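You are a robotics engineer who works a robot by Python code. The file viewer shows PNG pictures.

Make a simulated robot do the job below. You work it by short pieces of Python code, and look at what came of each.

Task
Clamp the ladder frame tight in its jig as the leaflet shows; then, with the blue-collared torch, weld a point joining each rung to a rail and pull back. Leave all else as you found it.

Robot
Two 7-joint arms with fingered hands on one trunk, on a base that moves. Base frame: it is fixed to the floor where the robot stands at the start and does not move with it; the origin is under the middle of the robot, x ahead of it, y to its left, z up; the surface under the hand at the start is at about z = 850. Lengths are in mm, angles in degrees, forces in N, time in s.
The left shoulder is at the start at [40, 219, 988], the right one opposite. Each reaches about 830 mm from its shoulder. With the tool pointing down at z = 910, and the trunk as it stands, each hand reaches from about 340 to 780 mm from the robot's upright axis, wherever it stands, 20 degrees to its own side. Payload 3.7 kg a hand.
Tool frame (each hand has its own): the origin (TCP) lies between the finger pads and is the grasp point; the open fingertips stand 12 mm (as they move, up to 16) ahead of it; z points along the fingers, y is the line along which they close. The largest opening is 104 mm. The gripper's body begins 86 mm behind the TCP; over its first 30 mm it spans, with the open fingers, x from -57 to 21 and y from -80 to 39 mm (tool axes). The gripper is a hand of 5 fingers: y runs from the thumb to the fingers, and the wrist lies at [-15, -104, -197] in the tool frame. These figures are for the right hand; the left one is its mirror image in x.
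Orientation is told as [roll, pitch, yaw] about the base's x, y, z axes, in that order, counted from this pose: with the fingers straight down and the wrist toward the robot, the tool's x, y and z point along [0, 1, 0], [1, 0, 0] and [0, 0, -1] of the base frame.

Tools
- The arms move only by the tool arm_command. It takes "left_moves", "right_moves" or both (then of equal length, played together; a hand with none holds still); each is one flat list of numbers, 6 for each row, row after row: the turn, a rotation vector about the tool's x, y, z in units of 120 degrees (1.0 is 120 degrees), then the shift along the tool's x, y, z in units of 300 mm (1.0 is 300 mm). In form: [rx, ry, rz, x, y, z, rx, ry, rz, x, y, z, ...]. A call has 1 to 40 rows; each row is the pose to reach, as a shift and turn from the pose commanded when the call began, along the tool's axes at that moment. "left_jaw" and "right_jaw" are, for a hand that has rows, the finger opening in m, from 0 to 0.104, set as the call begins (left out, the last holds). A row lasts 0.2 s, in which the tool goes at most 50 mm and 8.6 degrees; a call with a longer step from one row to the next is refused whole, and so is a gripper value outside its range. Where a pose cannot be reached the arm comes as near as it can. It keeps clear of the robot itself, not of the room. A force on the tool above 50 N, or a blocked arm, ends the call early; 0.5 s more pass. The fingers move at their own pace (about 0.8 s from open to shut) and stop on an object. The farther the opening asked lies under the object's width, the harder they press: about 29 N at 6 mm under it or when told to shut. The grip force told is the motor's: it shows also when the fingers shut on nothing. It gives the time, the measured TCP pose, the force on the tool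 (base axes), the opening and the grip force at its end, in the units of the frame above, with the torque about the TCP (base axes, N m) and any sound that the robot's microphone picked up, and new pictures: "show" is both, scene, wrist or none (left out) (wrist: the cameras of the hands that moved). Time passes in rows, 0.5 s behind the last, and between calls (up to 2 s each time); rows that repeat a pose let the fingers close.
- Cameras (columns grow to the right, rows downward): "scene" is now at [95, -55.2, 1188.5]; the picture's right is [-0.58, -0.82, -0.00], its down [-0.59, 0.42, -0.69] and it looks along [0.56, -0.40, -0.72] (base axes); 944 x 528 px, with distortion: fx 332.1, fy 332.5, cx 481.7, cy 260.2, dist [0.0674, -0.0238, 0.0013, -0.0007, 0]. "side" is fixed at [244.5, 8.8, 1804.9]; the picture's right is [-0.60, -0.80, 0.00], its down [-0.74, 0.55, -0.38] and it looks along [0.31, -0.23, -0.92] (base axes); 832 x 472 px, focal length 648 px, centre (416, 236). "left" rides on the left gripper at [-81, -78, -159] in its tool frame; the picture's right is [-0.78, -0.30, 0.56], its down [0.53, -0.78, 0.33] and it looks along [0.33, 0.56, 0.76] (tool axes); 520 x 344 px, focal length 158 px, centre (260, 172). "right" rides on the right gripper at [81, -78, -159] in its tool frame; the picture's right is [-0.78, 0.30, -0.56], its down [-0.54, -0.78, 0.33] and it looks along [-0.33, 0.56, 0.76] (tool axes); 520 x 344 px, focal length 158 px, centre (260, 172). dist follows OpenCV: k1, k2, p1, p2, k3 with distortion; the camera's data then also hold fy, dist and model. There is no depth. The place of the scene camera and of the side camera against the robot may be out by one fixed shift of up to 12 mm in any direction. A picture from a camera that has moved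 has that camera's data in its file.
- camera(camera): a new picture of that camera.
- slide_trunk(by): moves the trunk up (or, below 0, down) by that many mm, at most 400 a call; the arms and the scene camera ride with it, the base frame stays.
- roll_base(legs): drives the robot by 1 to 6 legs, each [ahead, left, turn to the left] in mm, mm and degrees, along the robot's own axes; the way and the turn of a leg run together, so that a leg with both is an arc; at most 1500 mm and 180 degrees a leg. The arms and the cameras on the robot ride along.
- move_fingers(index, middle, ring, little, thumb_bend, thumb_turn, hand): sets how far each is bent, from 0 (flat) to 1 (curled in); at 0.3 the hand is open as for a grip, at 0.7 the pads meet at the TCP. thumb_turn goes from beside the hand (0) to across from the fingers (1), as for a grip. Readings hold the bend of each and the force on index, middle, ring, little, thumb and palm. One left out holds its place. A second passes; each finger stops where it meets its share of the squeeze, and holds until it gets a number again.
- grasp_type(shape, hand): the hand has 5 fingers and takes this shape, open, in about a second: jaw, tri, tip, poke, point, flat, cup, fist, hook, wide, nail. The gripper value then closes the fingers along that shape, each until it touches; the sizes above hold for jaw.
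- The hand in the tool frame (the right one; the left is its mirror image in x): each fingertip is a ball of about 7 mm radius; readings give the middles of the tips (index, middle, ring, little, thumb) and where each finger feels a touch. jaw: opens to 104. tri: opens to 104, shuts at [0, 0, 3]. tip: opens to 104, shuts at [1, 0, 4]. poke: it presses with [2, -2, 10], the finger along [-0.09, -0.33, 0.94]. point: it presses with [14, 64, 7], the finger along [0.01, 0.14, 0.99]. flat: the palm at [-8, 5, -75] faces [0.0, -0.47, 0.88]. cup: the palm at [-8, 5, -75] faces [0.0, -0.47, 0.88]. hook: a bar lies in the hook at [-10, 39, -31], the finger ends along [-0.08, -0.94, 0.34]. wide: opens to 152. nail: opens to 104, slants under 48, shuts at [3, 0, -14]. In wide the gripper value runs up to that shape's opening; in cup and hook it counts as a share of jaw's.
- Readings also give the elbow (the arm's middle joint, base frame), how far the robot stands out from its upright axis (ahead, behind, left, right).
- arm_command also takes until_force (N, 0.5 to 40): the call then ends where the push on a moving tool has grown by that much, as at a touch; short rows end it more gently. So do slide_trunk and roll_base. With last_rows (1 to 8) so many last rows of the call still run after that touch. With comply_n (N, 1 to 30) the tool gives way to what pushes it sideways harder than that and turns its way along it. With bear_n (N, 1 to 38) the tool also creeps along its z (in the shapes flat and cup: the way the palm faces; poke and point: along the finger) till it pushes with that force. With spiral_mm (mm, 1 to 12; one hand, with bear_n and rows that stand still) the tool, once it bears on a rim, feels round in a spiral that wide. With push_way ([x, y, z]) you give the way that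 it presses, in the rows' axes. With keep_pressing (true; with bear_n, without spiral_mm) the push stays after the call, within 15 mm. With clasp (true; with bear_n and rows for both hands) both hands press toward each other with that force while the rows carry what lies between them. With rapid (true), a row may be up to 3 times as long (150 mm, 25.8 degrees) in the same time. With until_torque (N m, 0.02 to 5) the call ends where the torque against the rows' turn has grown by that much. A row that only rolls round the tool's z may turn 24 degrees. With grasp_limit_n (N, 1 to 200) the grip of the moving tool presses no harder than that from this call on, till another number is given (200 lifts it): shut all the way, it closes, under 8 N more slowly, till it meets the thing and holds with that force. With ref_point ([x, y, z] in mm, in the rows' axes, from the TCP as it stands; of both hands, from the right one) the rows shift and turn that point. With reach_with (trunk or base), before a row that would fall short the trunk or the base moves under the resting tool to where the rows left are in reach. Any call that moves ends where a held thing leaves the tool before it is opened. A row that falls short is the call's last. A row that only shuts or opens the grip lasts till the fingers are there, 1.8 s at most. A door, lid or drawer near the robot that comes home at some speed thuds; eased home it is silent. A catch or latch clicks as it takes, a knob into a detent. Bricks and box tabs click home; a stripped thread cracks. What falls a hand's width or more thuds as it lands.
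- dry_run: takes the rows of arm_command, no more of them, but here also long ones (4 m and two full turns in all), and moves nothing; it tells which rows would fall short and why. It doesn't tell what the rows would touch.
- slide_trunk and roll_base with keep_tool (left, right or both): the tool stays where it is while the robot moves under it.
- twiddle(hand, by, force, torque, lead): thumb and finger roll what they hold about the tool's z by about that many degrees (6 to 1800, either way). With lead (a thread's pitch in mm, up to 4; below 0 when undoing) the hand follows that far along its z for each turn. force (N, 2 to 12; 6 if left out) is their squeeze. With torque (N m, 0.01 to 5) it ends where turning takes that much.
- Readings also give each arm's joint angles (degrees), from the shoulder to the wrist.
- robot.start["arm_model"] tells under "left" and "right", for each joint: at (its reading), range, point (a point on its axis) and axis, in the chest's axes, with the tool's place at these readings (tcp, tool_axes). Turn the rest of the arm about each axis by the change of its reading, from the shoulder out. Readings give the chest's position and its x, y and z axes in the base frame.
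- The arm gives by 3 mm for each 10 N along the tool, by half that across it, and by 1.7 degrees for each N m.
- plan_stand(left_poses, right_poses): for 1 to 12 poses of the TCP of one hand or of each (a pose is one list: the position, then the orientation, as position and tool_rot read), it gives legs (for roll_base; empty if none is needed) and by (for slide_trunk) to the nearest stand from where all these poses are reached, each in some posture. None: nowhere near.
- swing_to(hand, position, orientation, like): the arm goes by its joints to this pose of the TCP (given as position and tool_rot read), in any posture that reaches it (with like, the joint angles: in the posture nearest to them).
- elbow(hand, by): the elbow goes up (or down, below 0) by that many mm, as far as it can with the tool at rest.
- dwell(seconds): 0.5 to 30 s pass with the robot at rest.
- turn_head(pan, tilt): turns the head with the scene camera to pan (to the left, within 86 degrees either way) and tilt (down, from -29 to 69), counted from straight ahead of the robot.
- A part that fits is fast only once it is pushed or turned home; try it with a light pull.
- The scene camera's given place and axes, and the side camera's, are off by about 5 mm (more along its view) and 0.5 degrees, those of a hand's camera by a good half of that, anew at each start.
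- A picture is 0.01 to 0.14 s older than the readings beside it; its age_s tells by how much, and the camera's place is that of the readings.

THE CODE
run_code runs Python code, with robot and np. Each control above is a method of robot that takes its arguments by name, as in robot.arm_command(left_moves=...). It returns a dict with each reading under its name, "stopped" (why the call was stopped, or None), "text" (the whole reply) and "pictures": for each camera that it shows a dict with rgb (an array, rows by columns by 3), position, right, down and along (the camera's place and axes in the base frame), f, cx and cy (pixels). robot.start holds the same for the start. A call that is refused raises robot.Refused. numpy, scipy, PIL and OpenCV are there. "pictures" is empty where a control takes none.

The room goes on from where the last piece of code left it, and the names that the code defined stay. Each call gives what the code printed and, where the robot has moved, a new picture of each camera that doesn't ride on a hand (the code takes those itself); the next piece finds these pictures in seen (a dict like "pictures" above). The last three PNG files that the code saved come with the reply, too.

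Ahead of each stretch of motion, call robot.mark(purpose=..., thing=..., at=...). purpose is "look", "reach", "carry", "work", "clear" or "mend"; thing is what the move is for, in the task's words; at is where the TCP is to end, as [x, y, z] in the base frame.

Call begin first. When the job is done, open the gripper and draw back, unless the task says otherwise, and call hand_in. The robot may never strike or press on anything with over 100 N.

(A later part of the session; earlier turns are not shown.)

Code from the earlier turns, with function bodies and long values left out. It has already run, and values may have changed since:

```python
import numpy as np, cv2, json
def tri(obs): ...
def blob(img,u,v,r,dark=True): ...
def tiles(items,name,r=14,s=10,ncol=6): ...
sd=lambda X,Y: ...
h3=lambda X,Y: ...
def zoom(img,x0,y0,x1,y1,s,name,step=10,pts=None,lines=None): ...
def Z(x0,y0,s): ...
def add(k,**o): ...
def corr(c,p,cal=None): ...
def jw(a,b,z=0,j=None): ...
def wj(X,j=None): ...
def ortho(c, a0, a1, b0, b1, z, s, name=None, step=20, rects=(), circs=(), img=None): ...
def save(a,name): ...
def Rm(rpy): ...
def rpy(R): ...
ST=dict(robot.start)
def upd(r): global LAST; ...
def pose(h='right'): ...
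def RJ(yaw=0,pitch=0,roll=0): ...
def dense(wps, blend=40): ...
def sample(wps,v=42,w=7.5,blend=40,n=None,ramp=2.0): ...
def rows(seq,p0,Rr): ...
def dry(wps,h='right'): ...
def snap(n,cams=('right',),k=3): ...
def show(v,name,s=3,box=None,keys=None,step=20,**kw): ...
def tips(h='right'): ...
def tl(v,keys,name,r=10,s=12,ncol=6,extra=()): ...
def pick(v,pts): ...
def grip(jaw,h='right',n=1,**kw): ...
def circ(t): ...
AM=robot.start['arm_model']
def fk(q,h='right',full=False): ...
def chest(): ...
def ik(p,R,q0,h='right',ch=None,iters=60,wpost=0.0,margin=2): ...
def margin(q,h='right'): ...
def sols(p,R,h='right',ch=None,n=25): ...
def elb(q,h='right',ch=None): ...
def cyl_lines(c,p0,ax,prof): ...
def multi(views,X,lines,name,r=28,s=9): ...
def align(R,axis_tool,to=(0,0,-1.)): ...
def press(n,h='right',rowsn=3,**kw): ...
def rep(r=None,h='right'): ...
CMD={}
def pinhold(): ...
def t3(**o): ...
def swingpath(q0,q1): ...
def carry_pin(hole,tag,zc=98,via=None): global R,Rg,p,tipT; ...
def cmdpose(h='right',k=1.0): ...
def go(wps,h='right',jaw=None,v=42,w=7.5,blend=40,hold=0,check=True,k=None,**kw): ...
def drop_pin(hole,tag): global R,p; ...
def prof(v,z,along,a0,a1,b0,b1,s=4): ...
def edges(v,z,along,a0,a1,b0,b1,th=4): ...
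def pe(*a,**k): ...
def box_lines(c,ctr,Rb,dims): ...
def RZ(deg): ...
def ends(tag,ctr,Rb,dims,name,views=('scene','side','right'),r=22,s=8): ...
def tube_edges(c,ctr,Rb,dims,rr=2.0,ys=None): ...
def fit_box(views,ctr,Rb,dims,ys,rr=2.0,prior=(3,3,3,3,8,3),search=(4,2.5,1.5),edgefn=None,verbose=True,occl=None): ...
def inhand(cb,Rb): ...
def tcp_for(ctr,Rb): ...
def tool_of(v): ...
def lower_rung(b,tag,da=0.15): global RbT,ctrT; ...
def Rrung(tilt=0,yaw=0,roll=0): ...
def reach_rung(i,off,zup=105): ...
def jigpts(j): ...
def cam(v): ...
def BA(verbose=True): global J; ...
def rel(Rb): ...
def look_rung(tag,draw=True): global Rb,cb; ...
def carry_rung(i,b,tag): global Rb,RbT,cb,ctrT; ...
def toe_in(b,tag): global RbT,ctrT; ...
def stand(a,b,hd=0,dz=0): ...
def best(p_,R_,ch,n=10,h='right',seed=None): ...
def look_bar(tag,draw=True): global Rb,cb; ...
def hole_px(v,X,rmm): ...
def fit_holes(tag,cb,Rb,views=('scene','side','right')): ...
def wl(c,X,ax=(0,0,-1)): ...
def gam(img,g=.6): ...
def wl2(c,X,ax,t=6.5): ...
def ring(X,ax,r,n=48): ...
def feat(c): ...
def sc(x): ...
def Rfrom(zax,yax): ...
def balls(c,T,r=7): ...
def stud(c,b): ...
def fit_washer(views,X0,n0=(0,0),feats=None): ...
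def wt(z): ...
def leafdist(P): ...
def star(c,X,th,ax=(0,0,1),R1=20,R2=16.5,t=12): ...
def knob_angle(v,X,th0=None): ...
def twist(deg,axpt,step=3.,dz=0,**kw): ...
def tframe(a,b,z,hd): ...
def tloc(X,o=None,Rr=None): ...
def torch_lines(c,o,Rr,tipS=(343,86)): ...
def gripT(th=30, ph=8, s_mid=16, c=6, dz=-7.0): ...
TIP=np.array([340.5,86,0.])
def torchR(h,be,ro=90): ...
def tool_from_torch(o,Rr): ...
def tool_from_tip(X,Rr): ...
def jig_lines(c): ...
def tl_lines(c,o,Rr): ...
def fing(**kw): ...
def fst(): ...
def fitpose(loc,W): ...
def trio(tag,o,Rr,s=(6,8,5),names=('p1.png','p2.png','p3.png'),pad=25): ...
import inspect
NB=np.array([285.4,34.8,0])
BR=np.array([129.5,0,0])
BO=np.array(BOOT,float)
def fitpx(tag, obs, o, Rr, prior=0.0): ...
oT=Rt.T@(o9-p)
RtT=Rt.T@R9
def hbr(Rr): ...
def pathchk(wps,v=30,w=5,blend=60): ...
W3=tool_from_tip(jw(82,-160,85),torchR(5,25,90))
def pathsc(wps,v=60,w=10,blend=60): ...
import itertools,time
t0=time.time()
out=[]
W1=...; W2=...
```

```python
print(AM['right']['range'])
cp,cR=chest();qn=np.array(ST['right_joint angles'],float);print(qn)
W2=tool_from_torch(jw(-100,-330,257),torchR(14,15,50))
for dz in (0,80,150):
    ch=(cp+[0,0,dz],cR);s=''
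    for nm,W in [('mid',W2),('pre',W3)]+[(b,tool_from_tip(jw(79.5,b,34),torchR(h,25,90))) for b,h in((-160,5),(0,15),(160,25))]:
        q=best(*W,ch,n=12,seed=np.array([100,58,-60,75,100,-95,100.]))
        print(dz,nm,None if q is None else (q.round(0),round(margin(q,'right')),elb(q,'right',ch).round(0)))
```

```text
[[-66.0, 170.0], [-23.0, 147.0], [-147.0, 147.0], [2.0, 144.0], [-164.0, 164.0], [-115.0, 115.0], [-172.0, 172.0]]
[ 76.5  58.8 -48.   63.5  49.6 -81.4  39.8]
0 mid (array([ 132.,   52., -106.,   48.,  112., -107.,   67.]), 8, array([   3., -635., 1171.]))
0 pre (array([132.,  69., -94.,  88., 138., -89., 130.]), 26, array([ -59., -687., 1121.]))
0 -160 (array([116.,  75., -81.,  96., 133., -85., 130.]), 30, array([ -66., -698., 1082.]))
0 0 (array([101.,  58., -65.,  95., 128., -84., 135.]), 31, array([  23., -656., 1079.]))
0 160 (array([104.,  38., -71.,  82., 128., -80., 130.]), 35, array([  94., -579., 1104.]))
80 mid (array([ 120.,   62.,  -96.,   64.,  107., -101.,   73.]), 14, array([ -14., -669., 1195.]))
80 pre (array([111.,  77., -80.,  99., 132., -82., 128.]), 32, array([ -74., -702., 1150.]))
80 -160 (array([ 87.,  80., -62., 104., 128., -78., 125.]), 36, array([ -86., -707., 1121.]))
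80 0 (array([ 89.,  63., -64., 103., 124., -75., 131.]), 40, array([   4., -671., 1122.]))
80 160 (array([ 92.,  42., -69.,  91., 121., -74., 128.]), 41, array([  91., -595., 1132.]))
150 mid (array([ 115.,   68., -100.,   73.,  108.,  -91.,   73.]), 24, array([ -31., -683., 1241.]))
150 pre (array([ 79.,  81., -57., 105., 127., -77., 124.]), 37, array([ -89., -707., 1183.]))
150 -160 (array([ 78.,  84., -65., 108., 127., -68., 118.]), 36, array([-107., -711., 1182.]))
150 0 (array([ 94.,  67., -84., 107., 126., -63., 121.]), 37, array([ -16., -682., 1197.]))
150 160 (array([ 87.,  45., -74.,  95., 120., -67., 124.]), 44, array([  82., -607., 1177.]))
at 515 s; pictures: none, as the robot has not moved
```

```python
robot.mark(purpose='carry',thing='blue-collared torch, to the first rung',at=[float(x) for x in W3[0]])
r=upd(robot.slide_trunk(by=130));rep(r);fst();CMD['right']=None
print(ST['chest position'],ST['right_joint angles'])
W2=tool_from_torch(jw(-100,-320,285),torchR(13,16,52))
pathchk([W2,W3],blend=120)
snap('t10',('right','scene','side'))
p,Rt=pose();o=p+Rt@oT;Rr=Rt@RtT
trio('t10',o,Rr)
```

```text
t 517.3 | jig [  11.8 -448.6  185.3] rot [  5.9   0.4 -34.5] F [-1.0, 0.1, -10.8] T [0.08, 0.06, -0.01] gap 71.0 grip 21.7 ff [0.1, 10.2, 11.7, 0.4, 20.7, 0.1]  
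     {'right_touch': [None, [-10.3, 22.1, 4.8], [-24.3, 16.1, -0.6], [-38.8, 5.6, -10.4], [6.7, -4.0, 0.0]]}
   bend [0.15, 0.54, 0.61, 0.69, 0.7, 0.98] tips [[8.0, 78.3, -8.6], [-12.5, 25.6, 7.7], [-25.4, 18.6, 0.1], [-43.4, 11.0, -11.5], [8.6, -7.2, 2.4]]
   touch [None, [-10.3, 22.1, 4.8], [-24.3, 16.1, -0.6], [-38.8, 5.6, -10.4], [6.7, -4.0, 0.0]]
[-194.7, -180.5, 1165.1] [76.2, 58.9, -47.8, 63.8, 49.6, -81.3, 39.9]
0 tcp [  10. -446.  187.] tip [ 354. -415.  147.] hbr [21.1  6.3  6.3] q [ 76.  59. -48.  63.  50. -82.  40.] m 33 0.0 elb [  20. -661. 1137.]
1 tcp [   3. -438.  193.] tip [ 348. -410.  146.] hbr [20.4  6.6  9. ] q [ 77.  58. -47.  64.  51. -85.  41.] m 30 0.0 elb [  21. -660. 1140.]
2 tcp [  -7. -425.  203.] tip [ 336. -403.  145.] hbr [19.4  7.3 13.4] q [ 79.  58. -46.  64.  54. -89.  44.] m 26 0.0 elb [  24. -659. 1144.]
3 tcp [ -18. -411.  213.] tip [ 323. -395.  143.] hbr [18.3  8.1 18.1] q [ 80.  58. -45.  64.  56. -94.  46.] m 21 0.0 elb [  26. -658. 1148.]
4 tcp [ -29. -397.  223.] tip [ 310. -385.  140.] hbr [17.3  9.  22.8] q [ 81.  57. -44.  64.  58. -99.  49.] m 16 0.0 elb [  28. -657. 1151.]
5 tcp [ -40. -382.  233.] tip [ 296. -375.  138.] hbr [16.4 10.  27.4] q [  82.   57.  -43.   64.   61. -103.   53.] m 12 0.0 elb [  30. -655. 1154.]
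6 tcp [ -50. -368.  243.] tip [ 281. -363.  135.] hbr [15.5 11.  32.1] q [  83.   56.  -41.   64.   64. -107.   56.] m 8 0.0 elb [  32. -654. 1156.]
7 tcp [ -61. -354.  253.] tip [ 266. -350.  133.] hbr [14.8 12.1 36.8] q [  83.   56.  -40.   65.   67. -110.   61.] m 5 0.0 elb [  33. -654. 1158.]
8 tcp [ -72. -340.  262.] tip [ 250. -337.  130.] hbr [14.  13.1 41.4] q [  83.   56.  -38.   66.   70. -113.   66.] m 2 0.0 elb [  33. -654. 1157.]
9 tcp [ -83. -325.  270.] tip [ 235. -323.  127.] hbr [13.2 14.2 46. ] q [  84.   58.  -42.   67.   77. -113.   72.] m 2 0.0 elb [  25. -659. 1163.]
10 tcp [ -93. -310.  277.] tip [ 219. -309.  123.] hbr [12.3 15.2 50.7] q [  85.   59.  -44.   70.   84. -113.   78.] m 2 0.0 elb [  18. -664. 1166.]
11 tcp [-104. -296.  284.] tip [ 203. -294.  119.] hbr [11.5 16.2 55.2] q [  84.   60.  -42.   72.   89. -113.   85.] m 2 0.0 elb [  13. -667. 1162.]
12 tcp [-114. -280.  289.] tip [ 187. -278.  115.] hbr [10.6 17.3 59.8] q [  82.   61.  -40.   75.   94. -113.   91.] m 2 0.0 elb [   8. -670. 1157.]
13 tcp [-125. -265.  294.] tip [ 172. -262.  110.] hbr [ 9.6 18.3 64.3] q [  79.   63.  -38.   79.   98. -111.   98.] m 4 0.0 elb [   1. -674. 1152.]
14 tcp [-135. -250.  298.] tip [ 156. -246.  106.] hbr [ 8.7 19.4 68.8] q [  77.   64.  -37.   83.  103. -108.  105.] m 7 0.0 elb [  -8. -679. 1147.]
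15 tcp [-145. -234.  301.] tip [ 141. -229.  101.] hbr [ 7.7 20.5 73.3] q [  73.   66.  -35.   87.  107. -105.  111.] m 10 0.0 elb [ -18. -683. 1142.]
16 tcp [-155. -218.  304.] tip [ 125. -211.   96.] hbr [ 6.9 21.6 77.8] q [  70.   68.  -33.   91.  112. -101.  117.] m 14 0.0 elb [ -30. -688. 1138.]
17 tcp [-165. -203.  307.] tip [ 109. -193.   92.] hbr [ 6.1 22.8 82.3] q [ 67.  70. -32.  96. 115. -96. 122.] m 19 0.0 elb [ -42. -693. 1136.]
18 tcp [-174. -188.  310.] tip [  94. -175.   88.] hbr [ 5.5 24.  86.5] q [ 64.  73. -31. 100. 119. -90. 127.] m 25 0.0 elb [ -54. -697. 1135.]
19 tcp [-180. -179.  312.] tip [  85. -164.   86.] hbr [ 5.1 24.7 89.1] q [ 62.  74. -30. 103. 121. -87. 129.] m 28 0.0 elb [ -62. -700. 1136.]
20 tcp [-182. -176.  312.] tip [  82. -160.   85.] hbr [ 5. 25. 90.] q [ 61.  75. -30. 104. 121. -85. 130.] m 30 0.1 elb [ -65. -701. 1136.]
every row is in reach
right fingertips at the last pose, as now bent (base frame): [[256.0, -459.0, 1100.0], [231.0, -433.0, 1147.0], [215.0, -436.0, 1152.0], [195.0, -443.0, 1158.0], [245.0, -437.0, 1183.0]]
at 518 s; pictures: scene, side, p1.png, p2.png, p3.png
```

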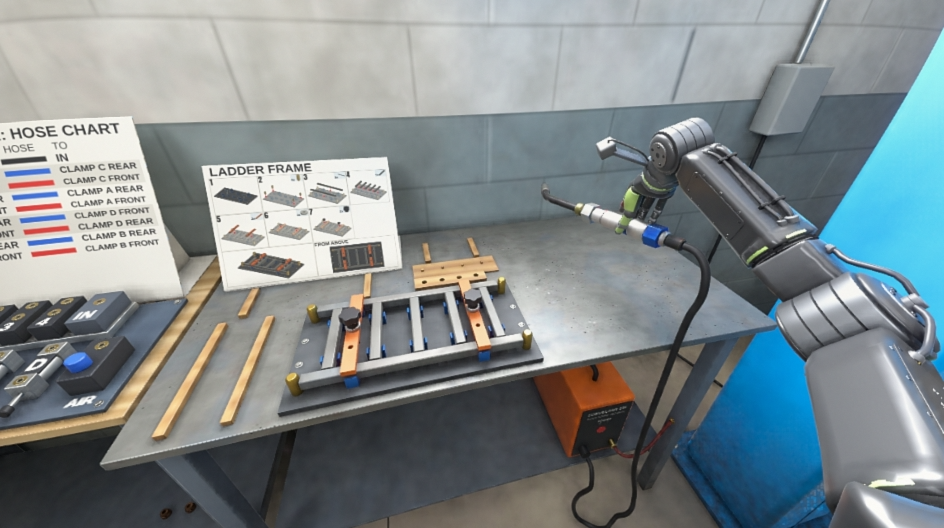

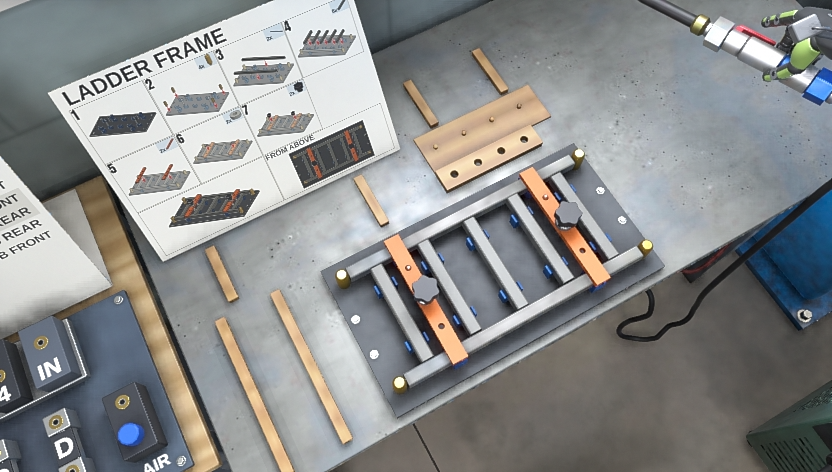

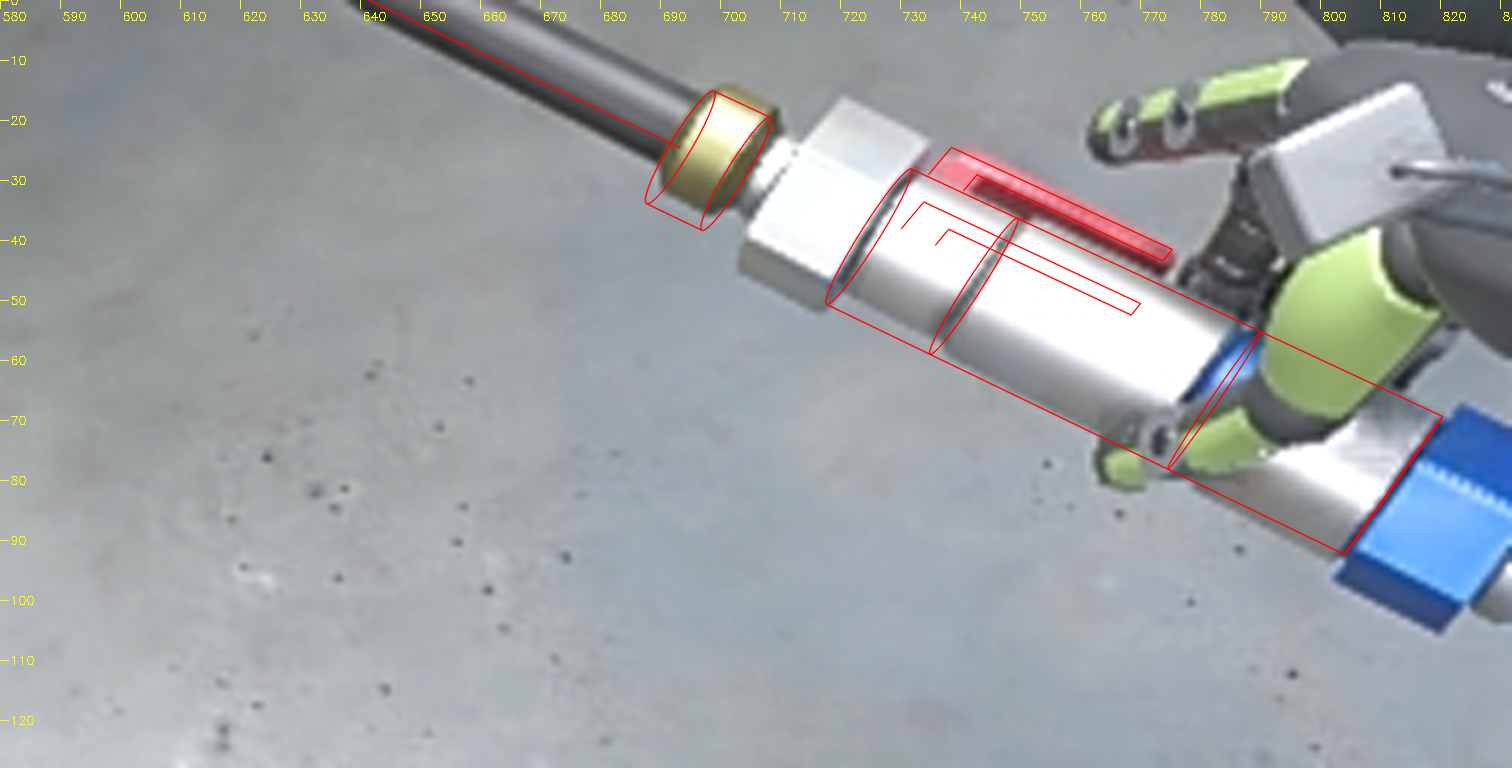

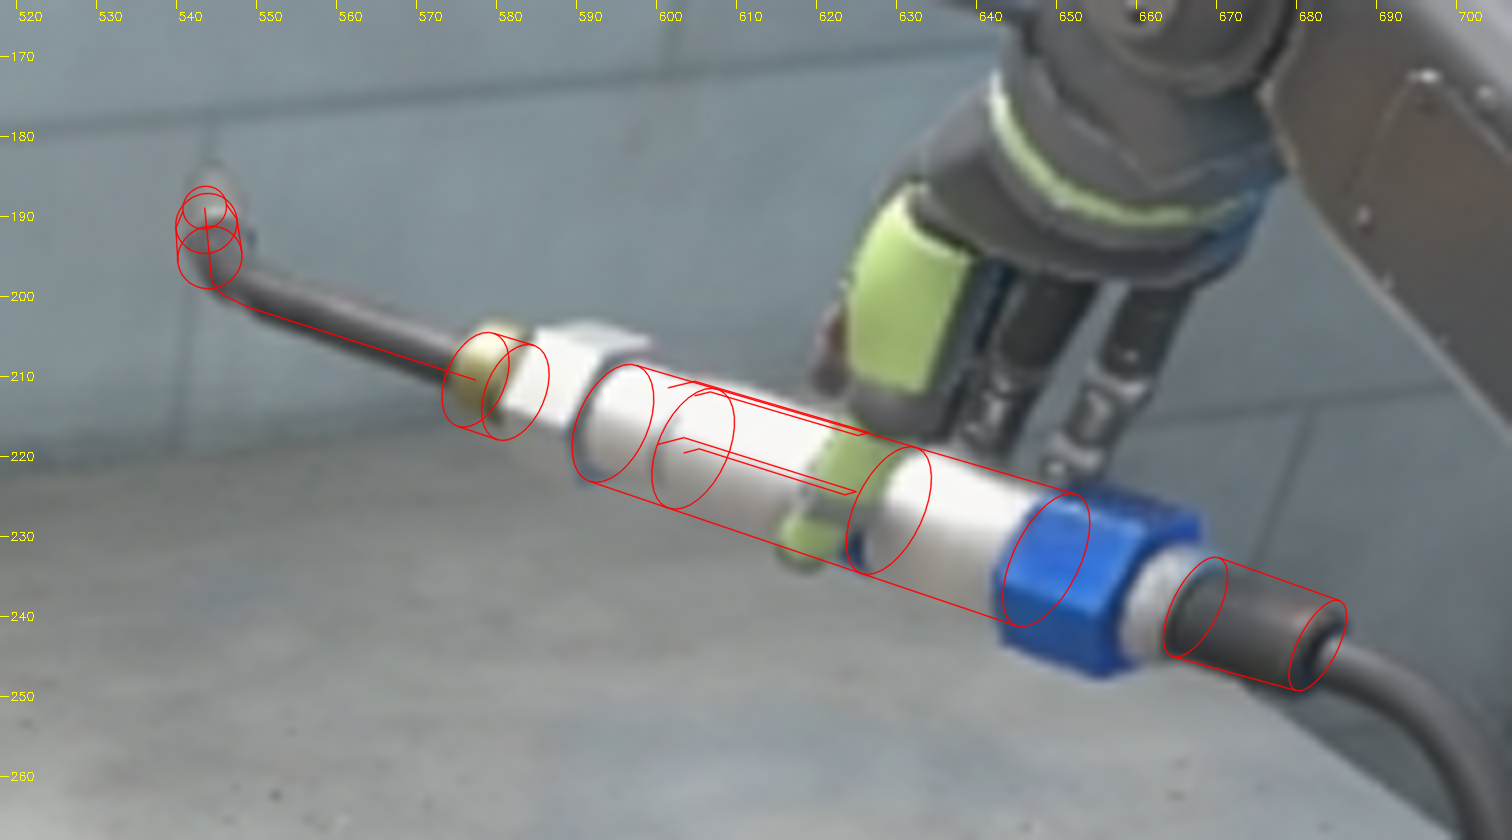

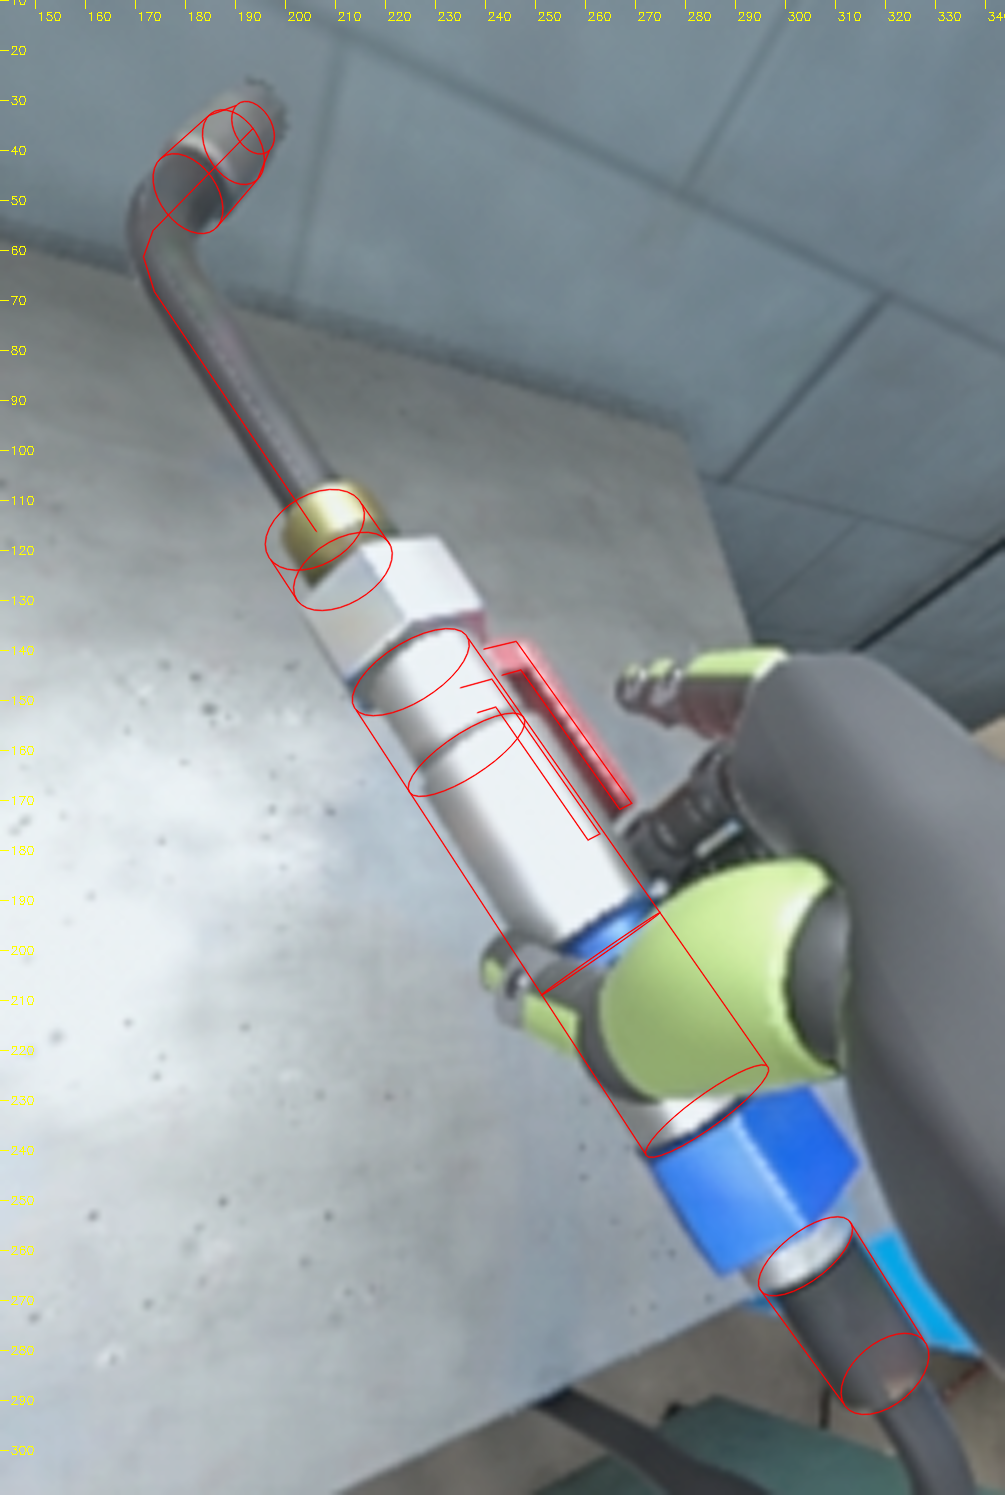

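```python
W3=tool_from_tip(jw(82,-163,100),torchR(5,25,90))
W2=tool_from_torch(jw(-100,-320,295),torchR(13,16,52))
robot.mark(purpose='carry',thing='blue-collared torch, to the first rung',at=[float(x) for x in W3[0]])
r=go([W2,W3],v=24,w=4,blend=120,hold=2);fst();print(ST['right_joint angles'],ST['chest position'])
snap('w1',('right','scene','side'))
p,Rt=pose();o=p+Rt@oT;Rr=Rt@RtT
print(wj(o+Rr@TIP))
trio('w1',o,Rr)
```

```text
t 523.8 | jig [-182.1 -178.4  326.7] rot [ 58.4  77.7 -35.4] F [0.9, -0.5, -11.3] T [-0.06, -0.1, 0.02] gap 65.4 grip 24.0 ff [0.5, 12.2, 13.7, 1.8, 19.4, 0.0]  
     {'right_mean force': [0.0, -0.14, -10.55], 'right_touch': [[11.8, 70.3, -13.0], [-11.2, 27.1, 2.0], [-24.0, 18.7, -1.1], [-40.2, 4.7, -11.9], [8.4, 0.9, -2.5]]}
   bend [0.14, 0.52, 0.6, 0.71, 0.74, 0.98] tips [[8.0, 78.3, -8.6], [-13.5, 28.2, 7.6], [-26.3, 20.1, 0.1], [-42.8, 7.2, -13.6], [10.8, -0.5, 0.5]]
   touch [[11.8, 70.3, -13.0], [-11.2, 27.1, 2.0], [-24.0, 18.7, -1.1], [-40.2, 4.7, -11.9], [8.4, 0.9, -2.5]]
[77.5, 77.2, -46.8, 102.7, 124.8, -83.5, 129.3] [-195.1, -179.4, 1165.1]
[  81.98 -164.51   99.64]
at 524 s; pictures: scene, side, p1.png, p2.png, p3.png
```

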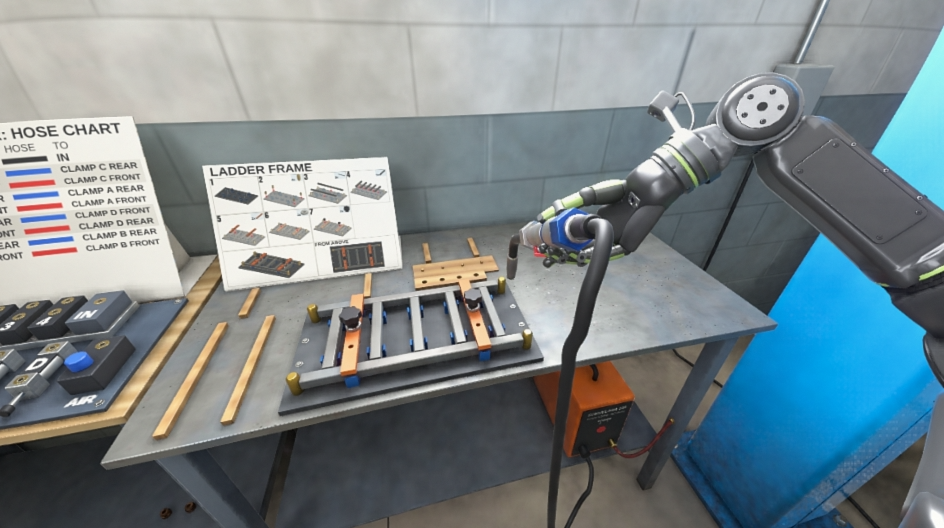

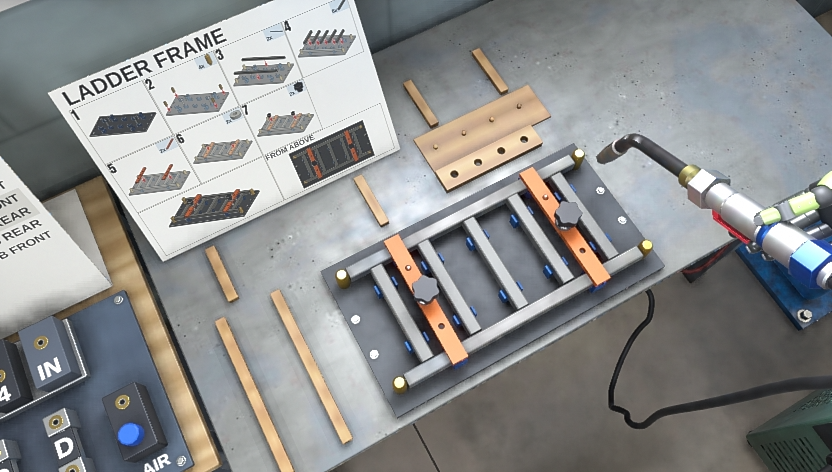

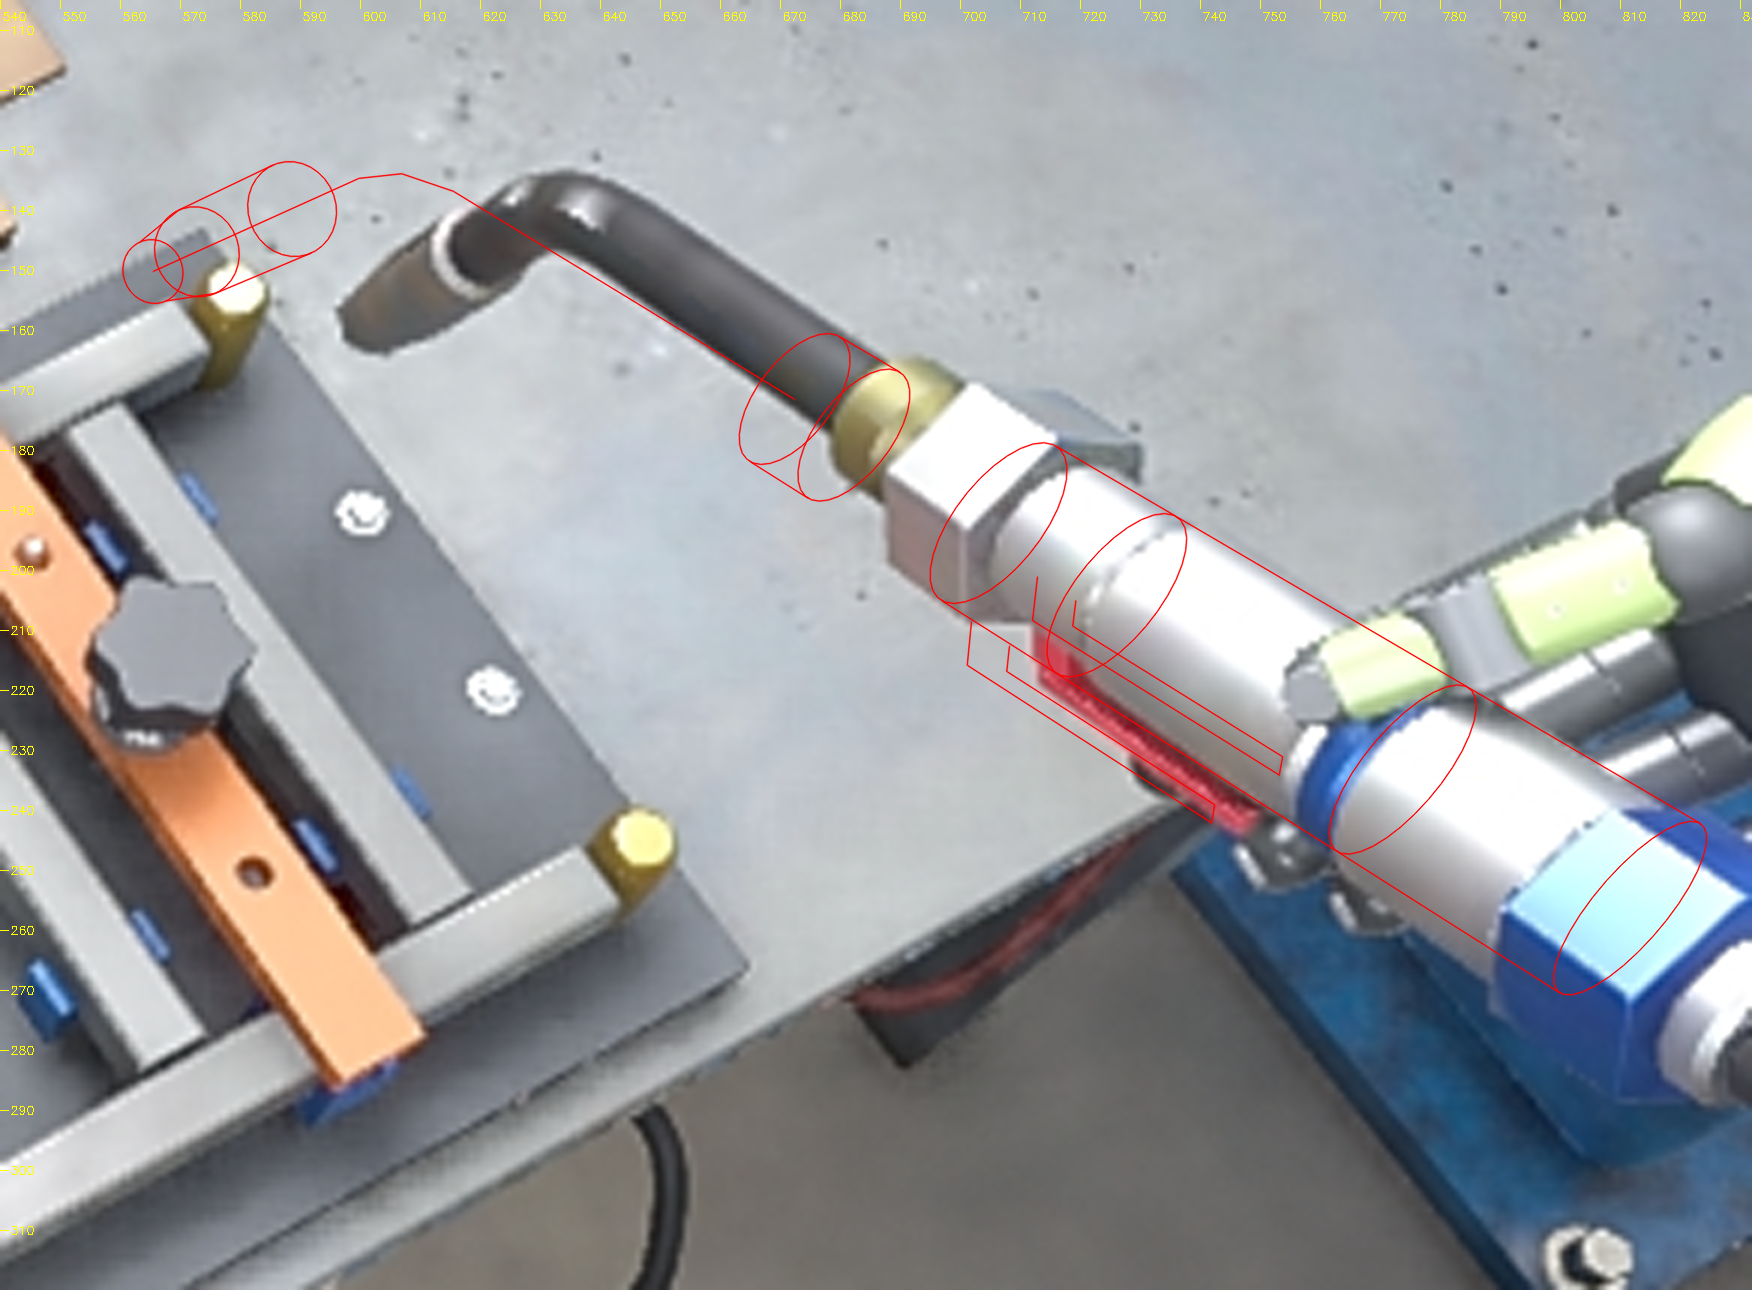

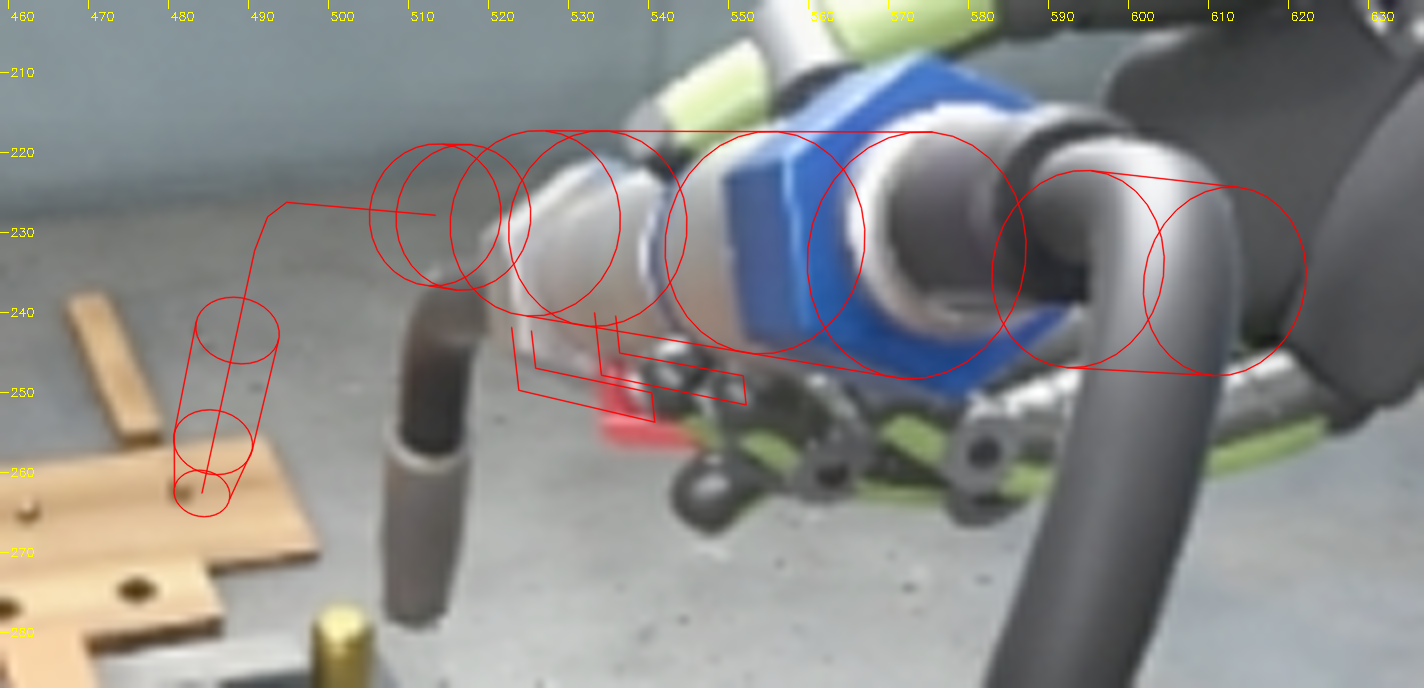

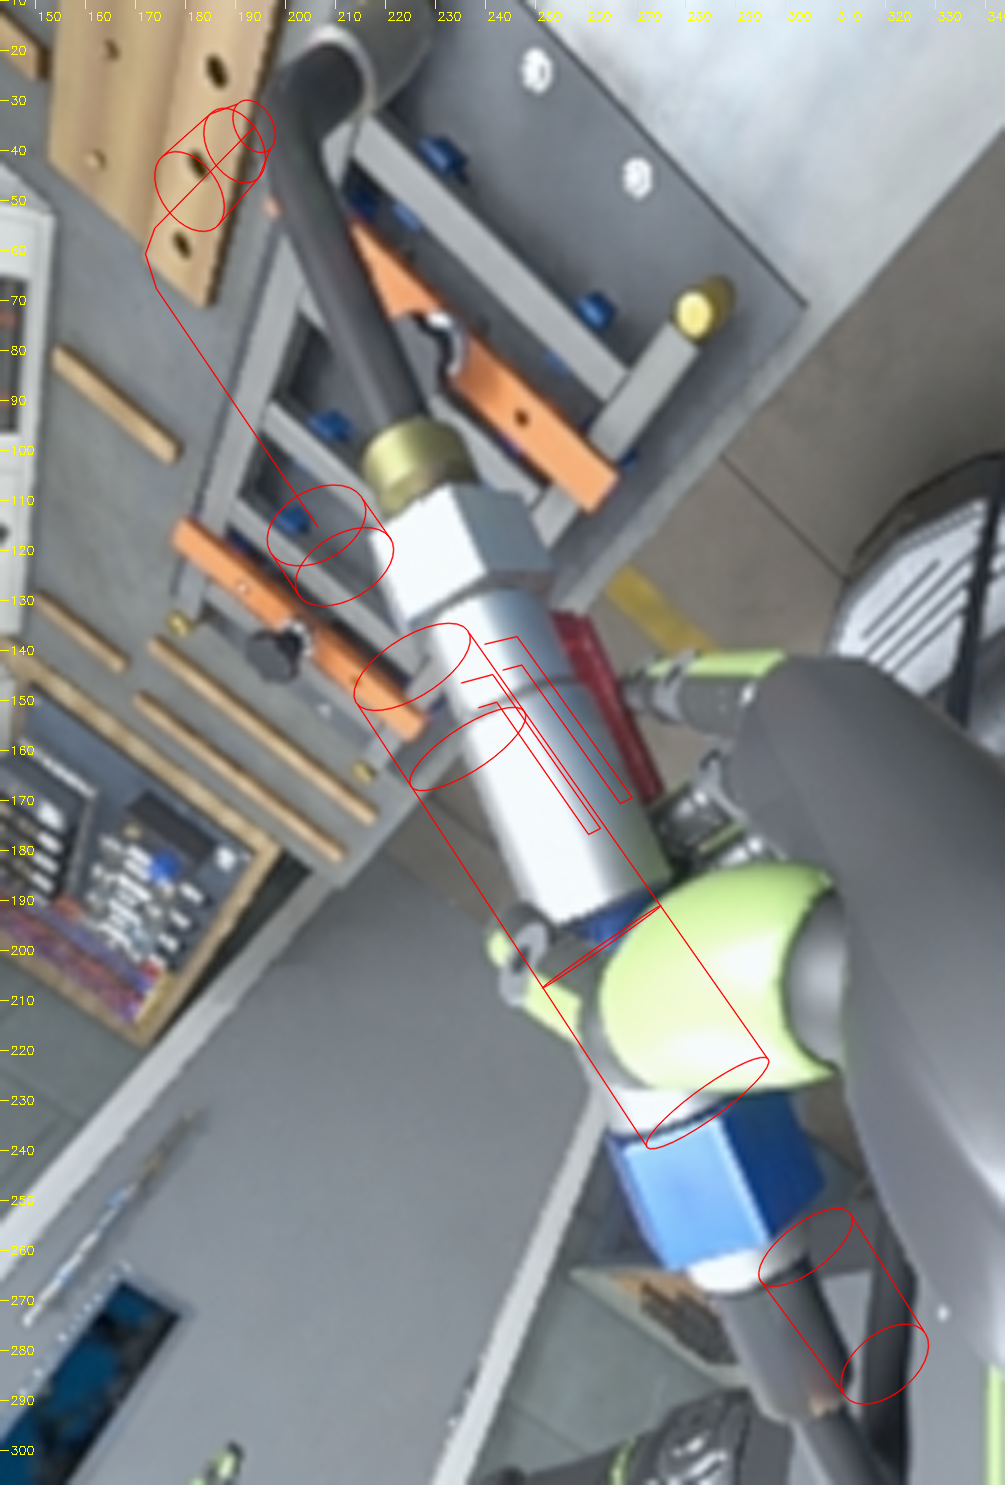

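```python
obs=[('side',NB,(619.3,146.5),1),('side',BR,(689,175.5),1),('side',TIP,(601.5,158.5),1),('side',(0,0,0),(767.5,231),.7),
('scene',NB,(512.3,256.5),1),('scene',TIP,(511,276.5),1),('scene',BO,(594,226.5),.5),
('right',NB,(208.5,26.5),.7),('right',BR,(226,103),.7),('right',BO,(305,286),.5)]
o1,R1=fitpx('w1',obs,o,Rr)
print(wj(o1),wj(o1+R1@TIP),hbr(R1));print((Rt.T@R1).round(2),Rt.T@(o1-p))
def contacts(o_,R_):
    p,Rt=pose()
    for n,t,f,ti in zip(('index','middle','ring','little','thumb'),ST['right_touch'],ST['right_finger forces'],ST['right_fingertips']):
        b=R_.T@(p+Rt@np.array(ti)-o_)
        print(n,f,'touch',None if t is None else (R_.T@(p+Rt@np.array(t)-o_)).round(1),'ball',b.round(1),'r',np.hypot(b[1],b[2]).round(1),'ang',np.degrees(np.arctan2(b[2],b[1])).round(0))
contacts(o1,R1)
print(t3(w1side=(601.5,158.5),w1scene=(511,276.5)),wj(t3(w1side=(601.5,158.5),w1scene=(511,276.5))[0]))
trio('w1',o1,R1)
```

```text
res [[-1.3, -0.6], [0.1, 0.3], [-0.1, -0.3], [2.4, 0.2], [0.1, -0.1], [0.2, 1.4], [-0.3, 0.1], [0.5, -1.0], [-0.7, 1.0], [-1.4, -1.0]]
[-186.01 -187.97  316.65] [  56.62 -222.44   65.1 ] [-5.9 31.7 83.7]
[[ 0.74 -0.67 -0.03]
 [ 0.67  0.74 -0.02]
 [ 0.04 -0.    1.  ]] [-5.15 10.31 -8.69]
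index 0.5 touch [52.6 33.1 -6.2] ball [55.4 41.6 -1.9] r 41.6 ang -3.0
middle 12.2 touch [ 7.2 16.5 10.5] ball [ 6.4 18.8 16.1] r 24.8 ang 41.0
ring 13.7 touch [-8.1 18.9  7.9] ball [-8.8 21.4  9.2] r 23.3 ang 23.0
little 1.8 touch [-29.8  19.4  -2.1] ball [-30.2  23.   -3.8] r 23.3 ang -9.0
thumb 19.4 touch [  3.9 -16.1   6. ] ball [  4.9 -18.7   9. ] r 20.8 ang 154.0
(array([ 465.39, -516.63,  933.3 ]), [array([ 0.4, -0.3]), array([-0.3,  0.2])]) [  54.51 -220.2    70.49]
at 524 s; pictures: p1.png, p2.png, p3.png
```

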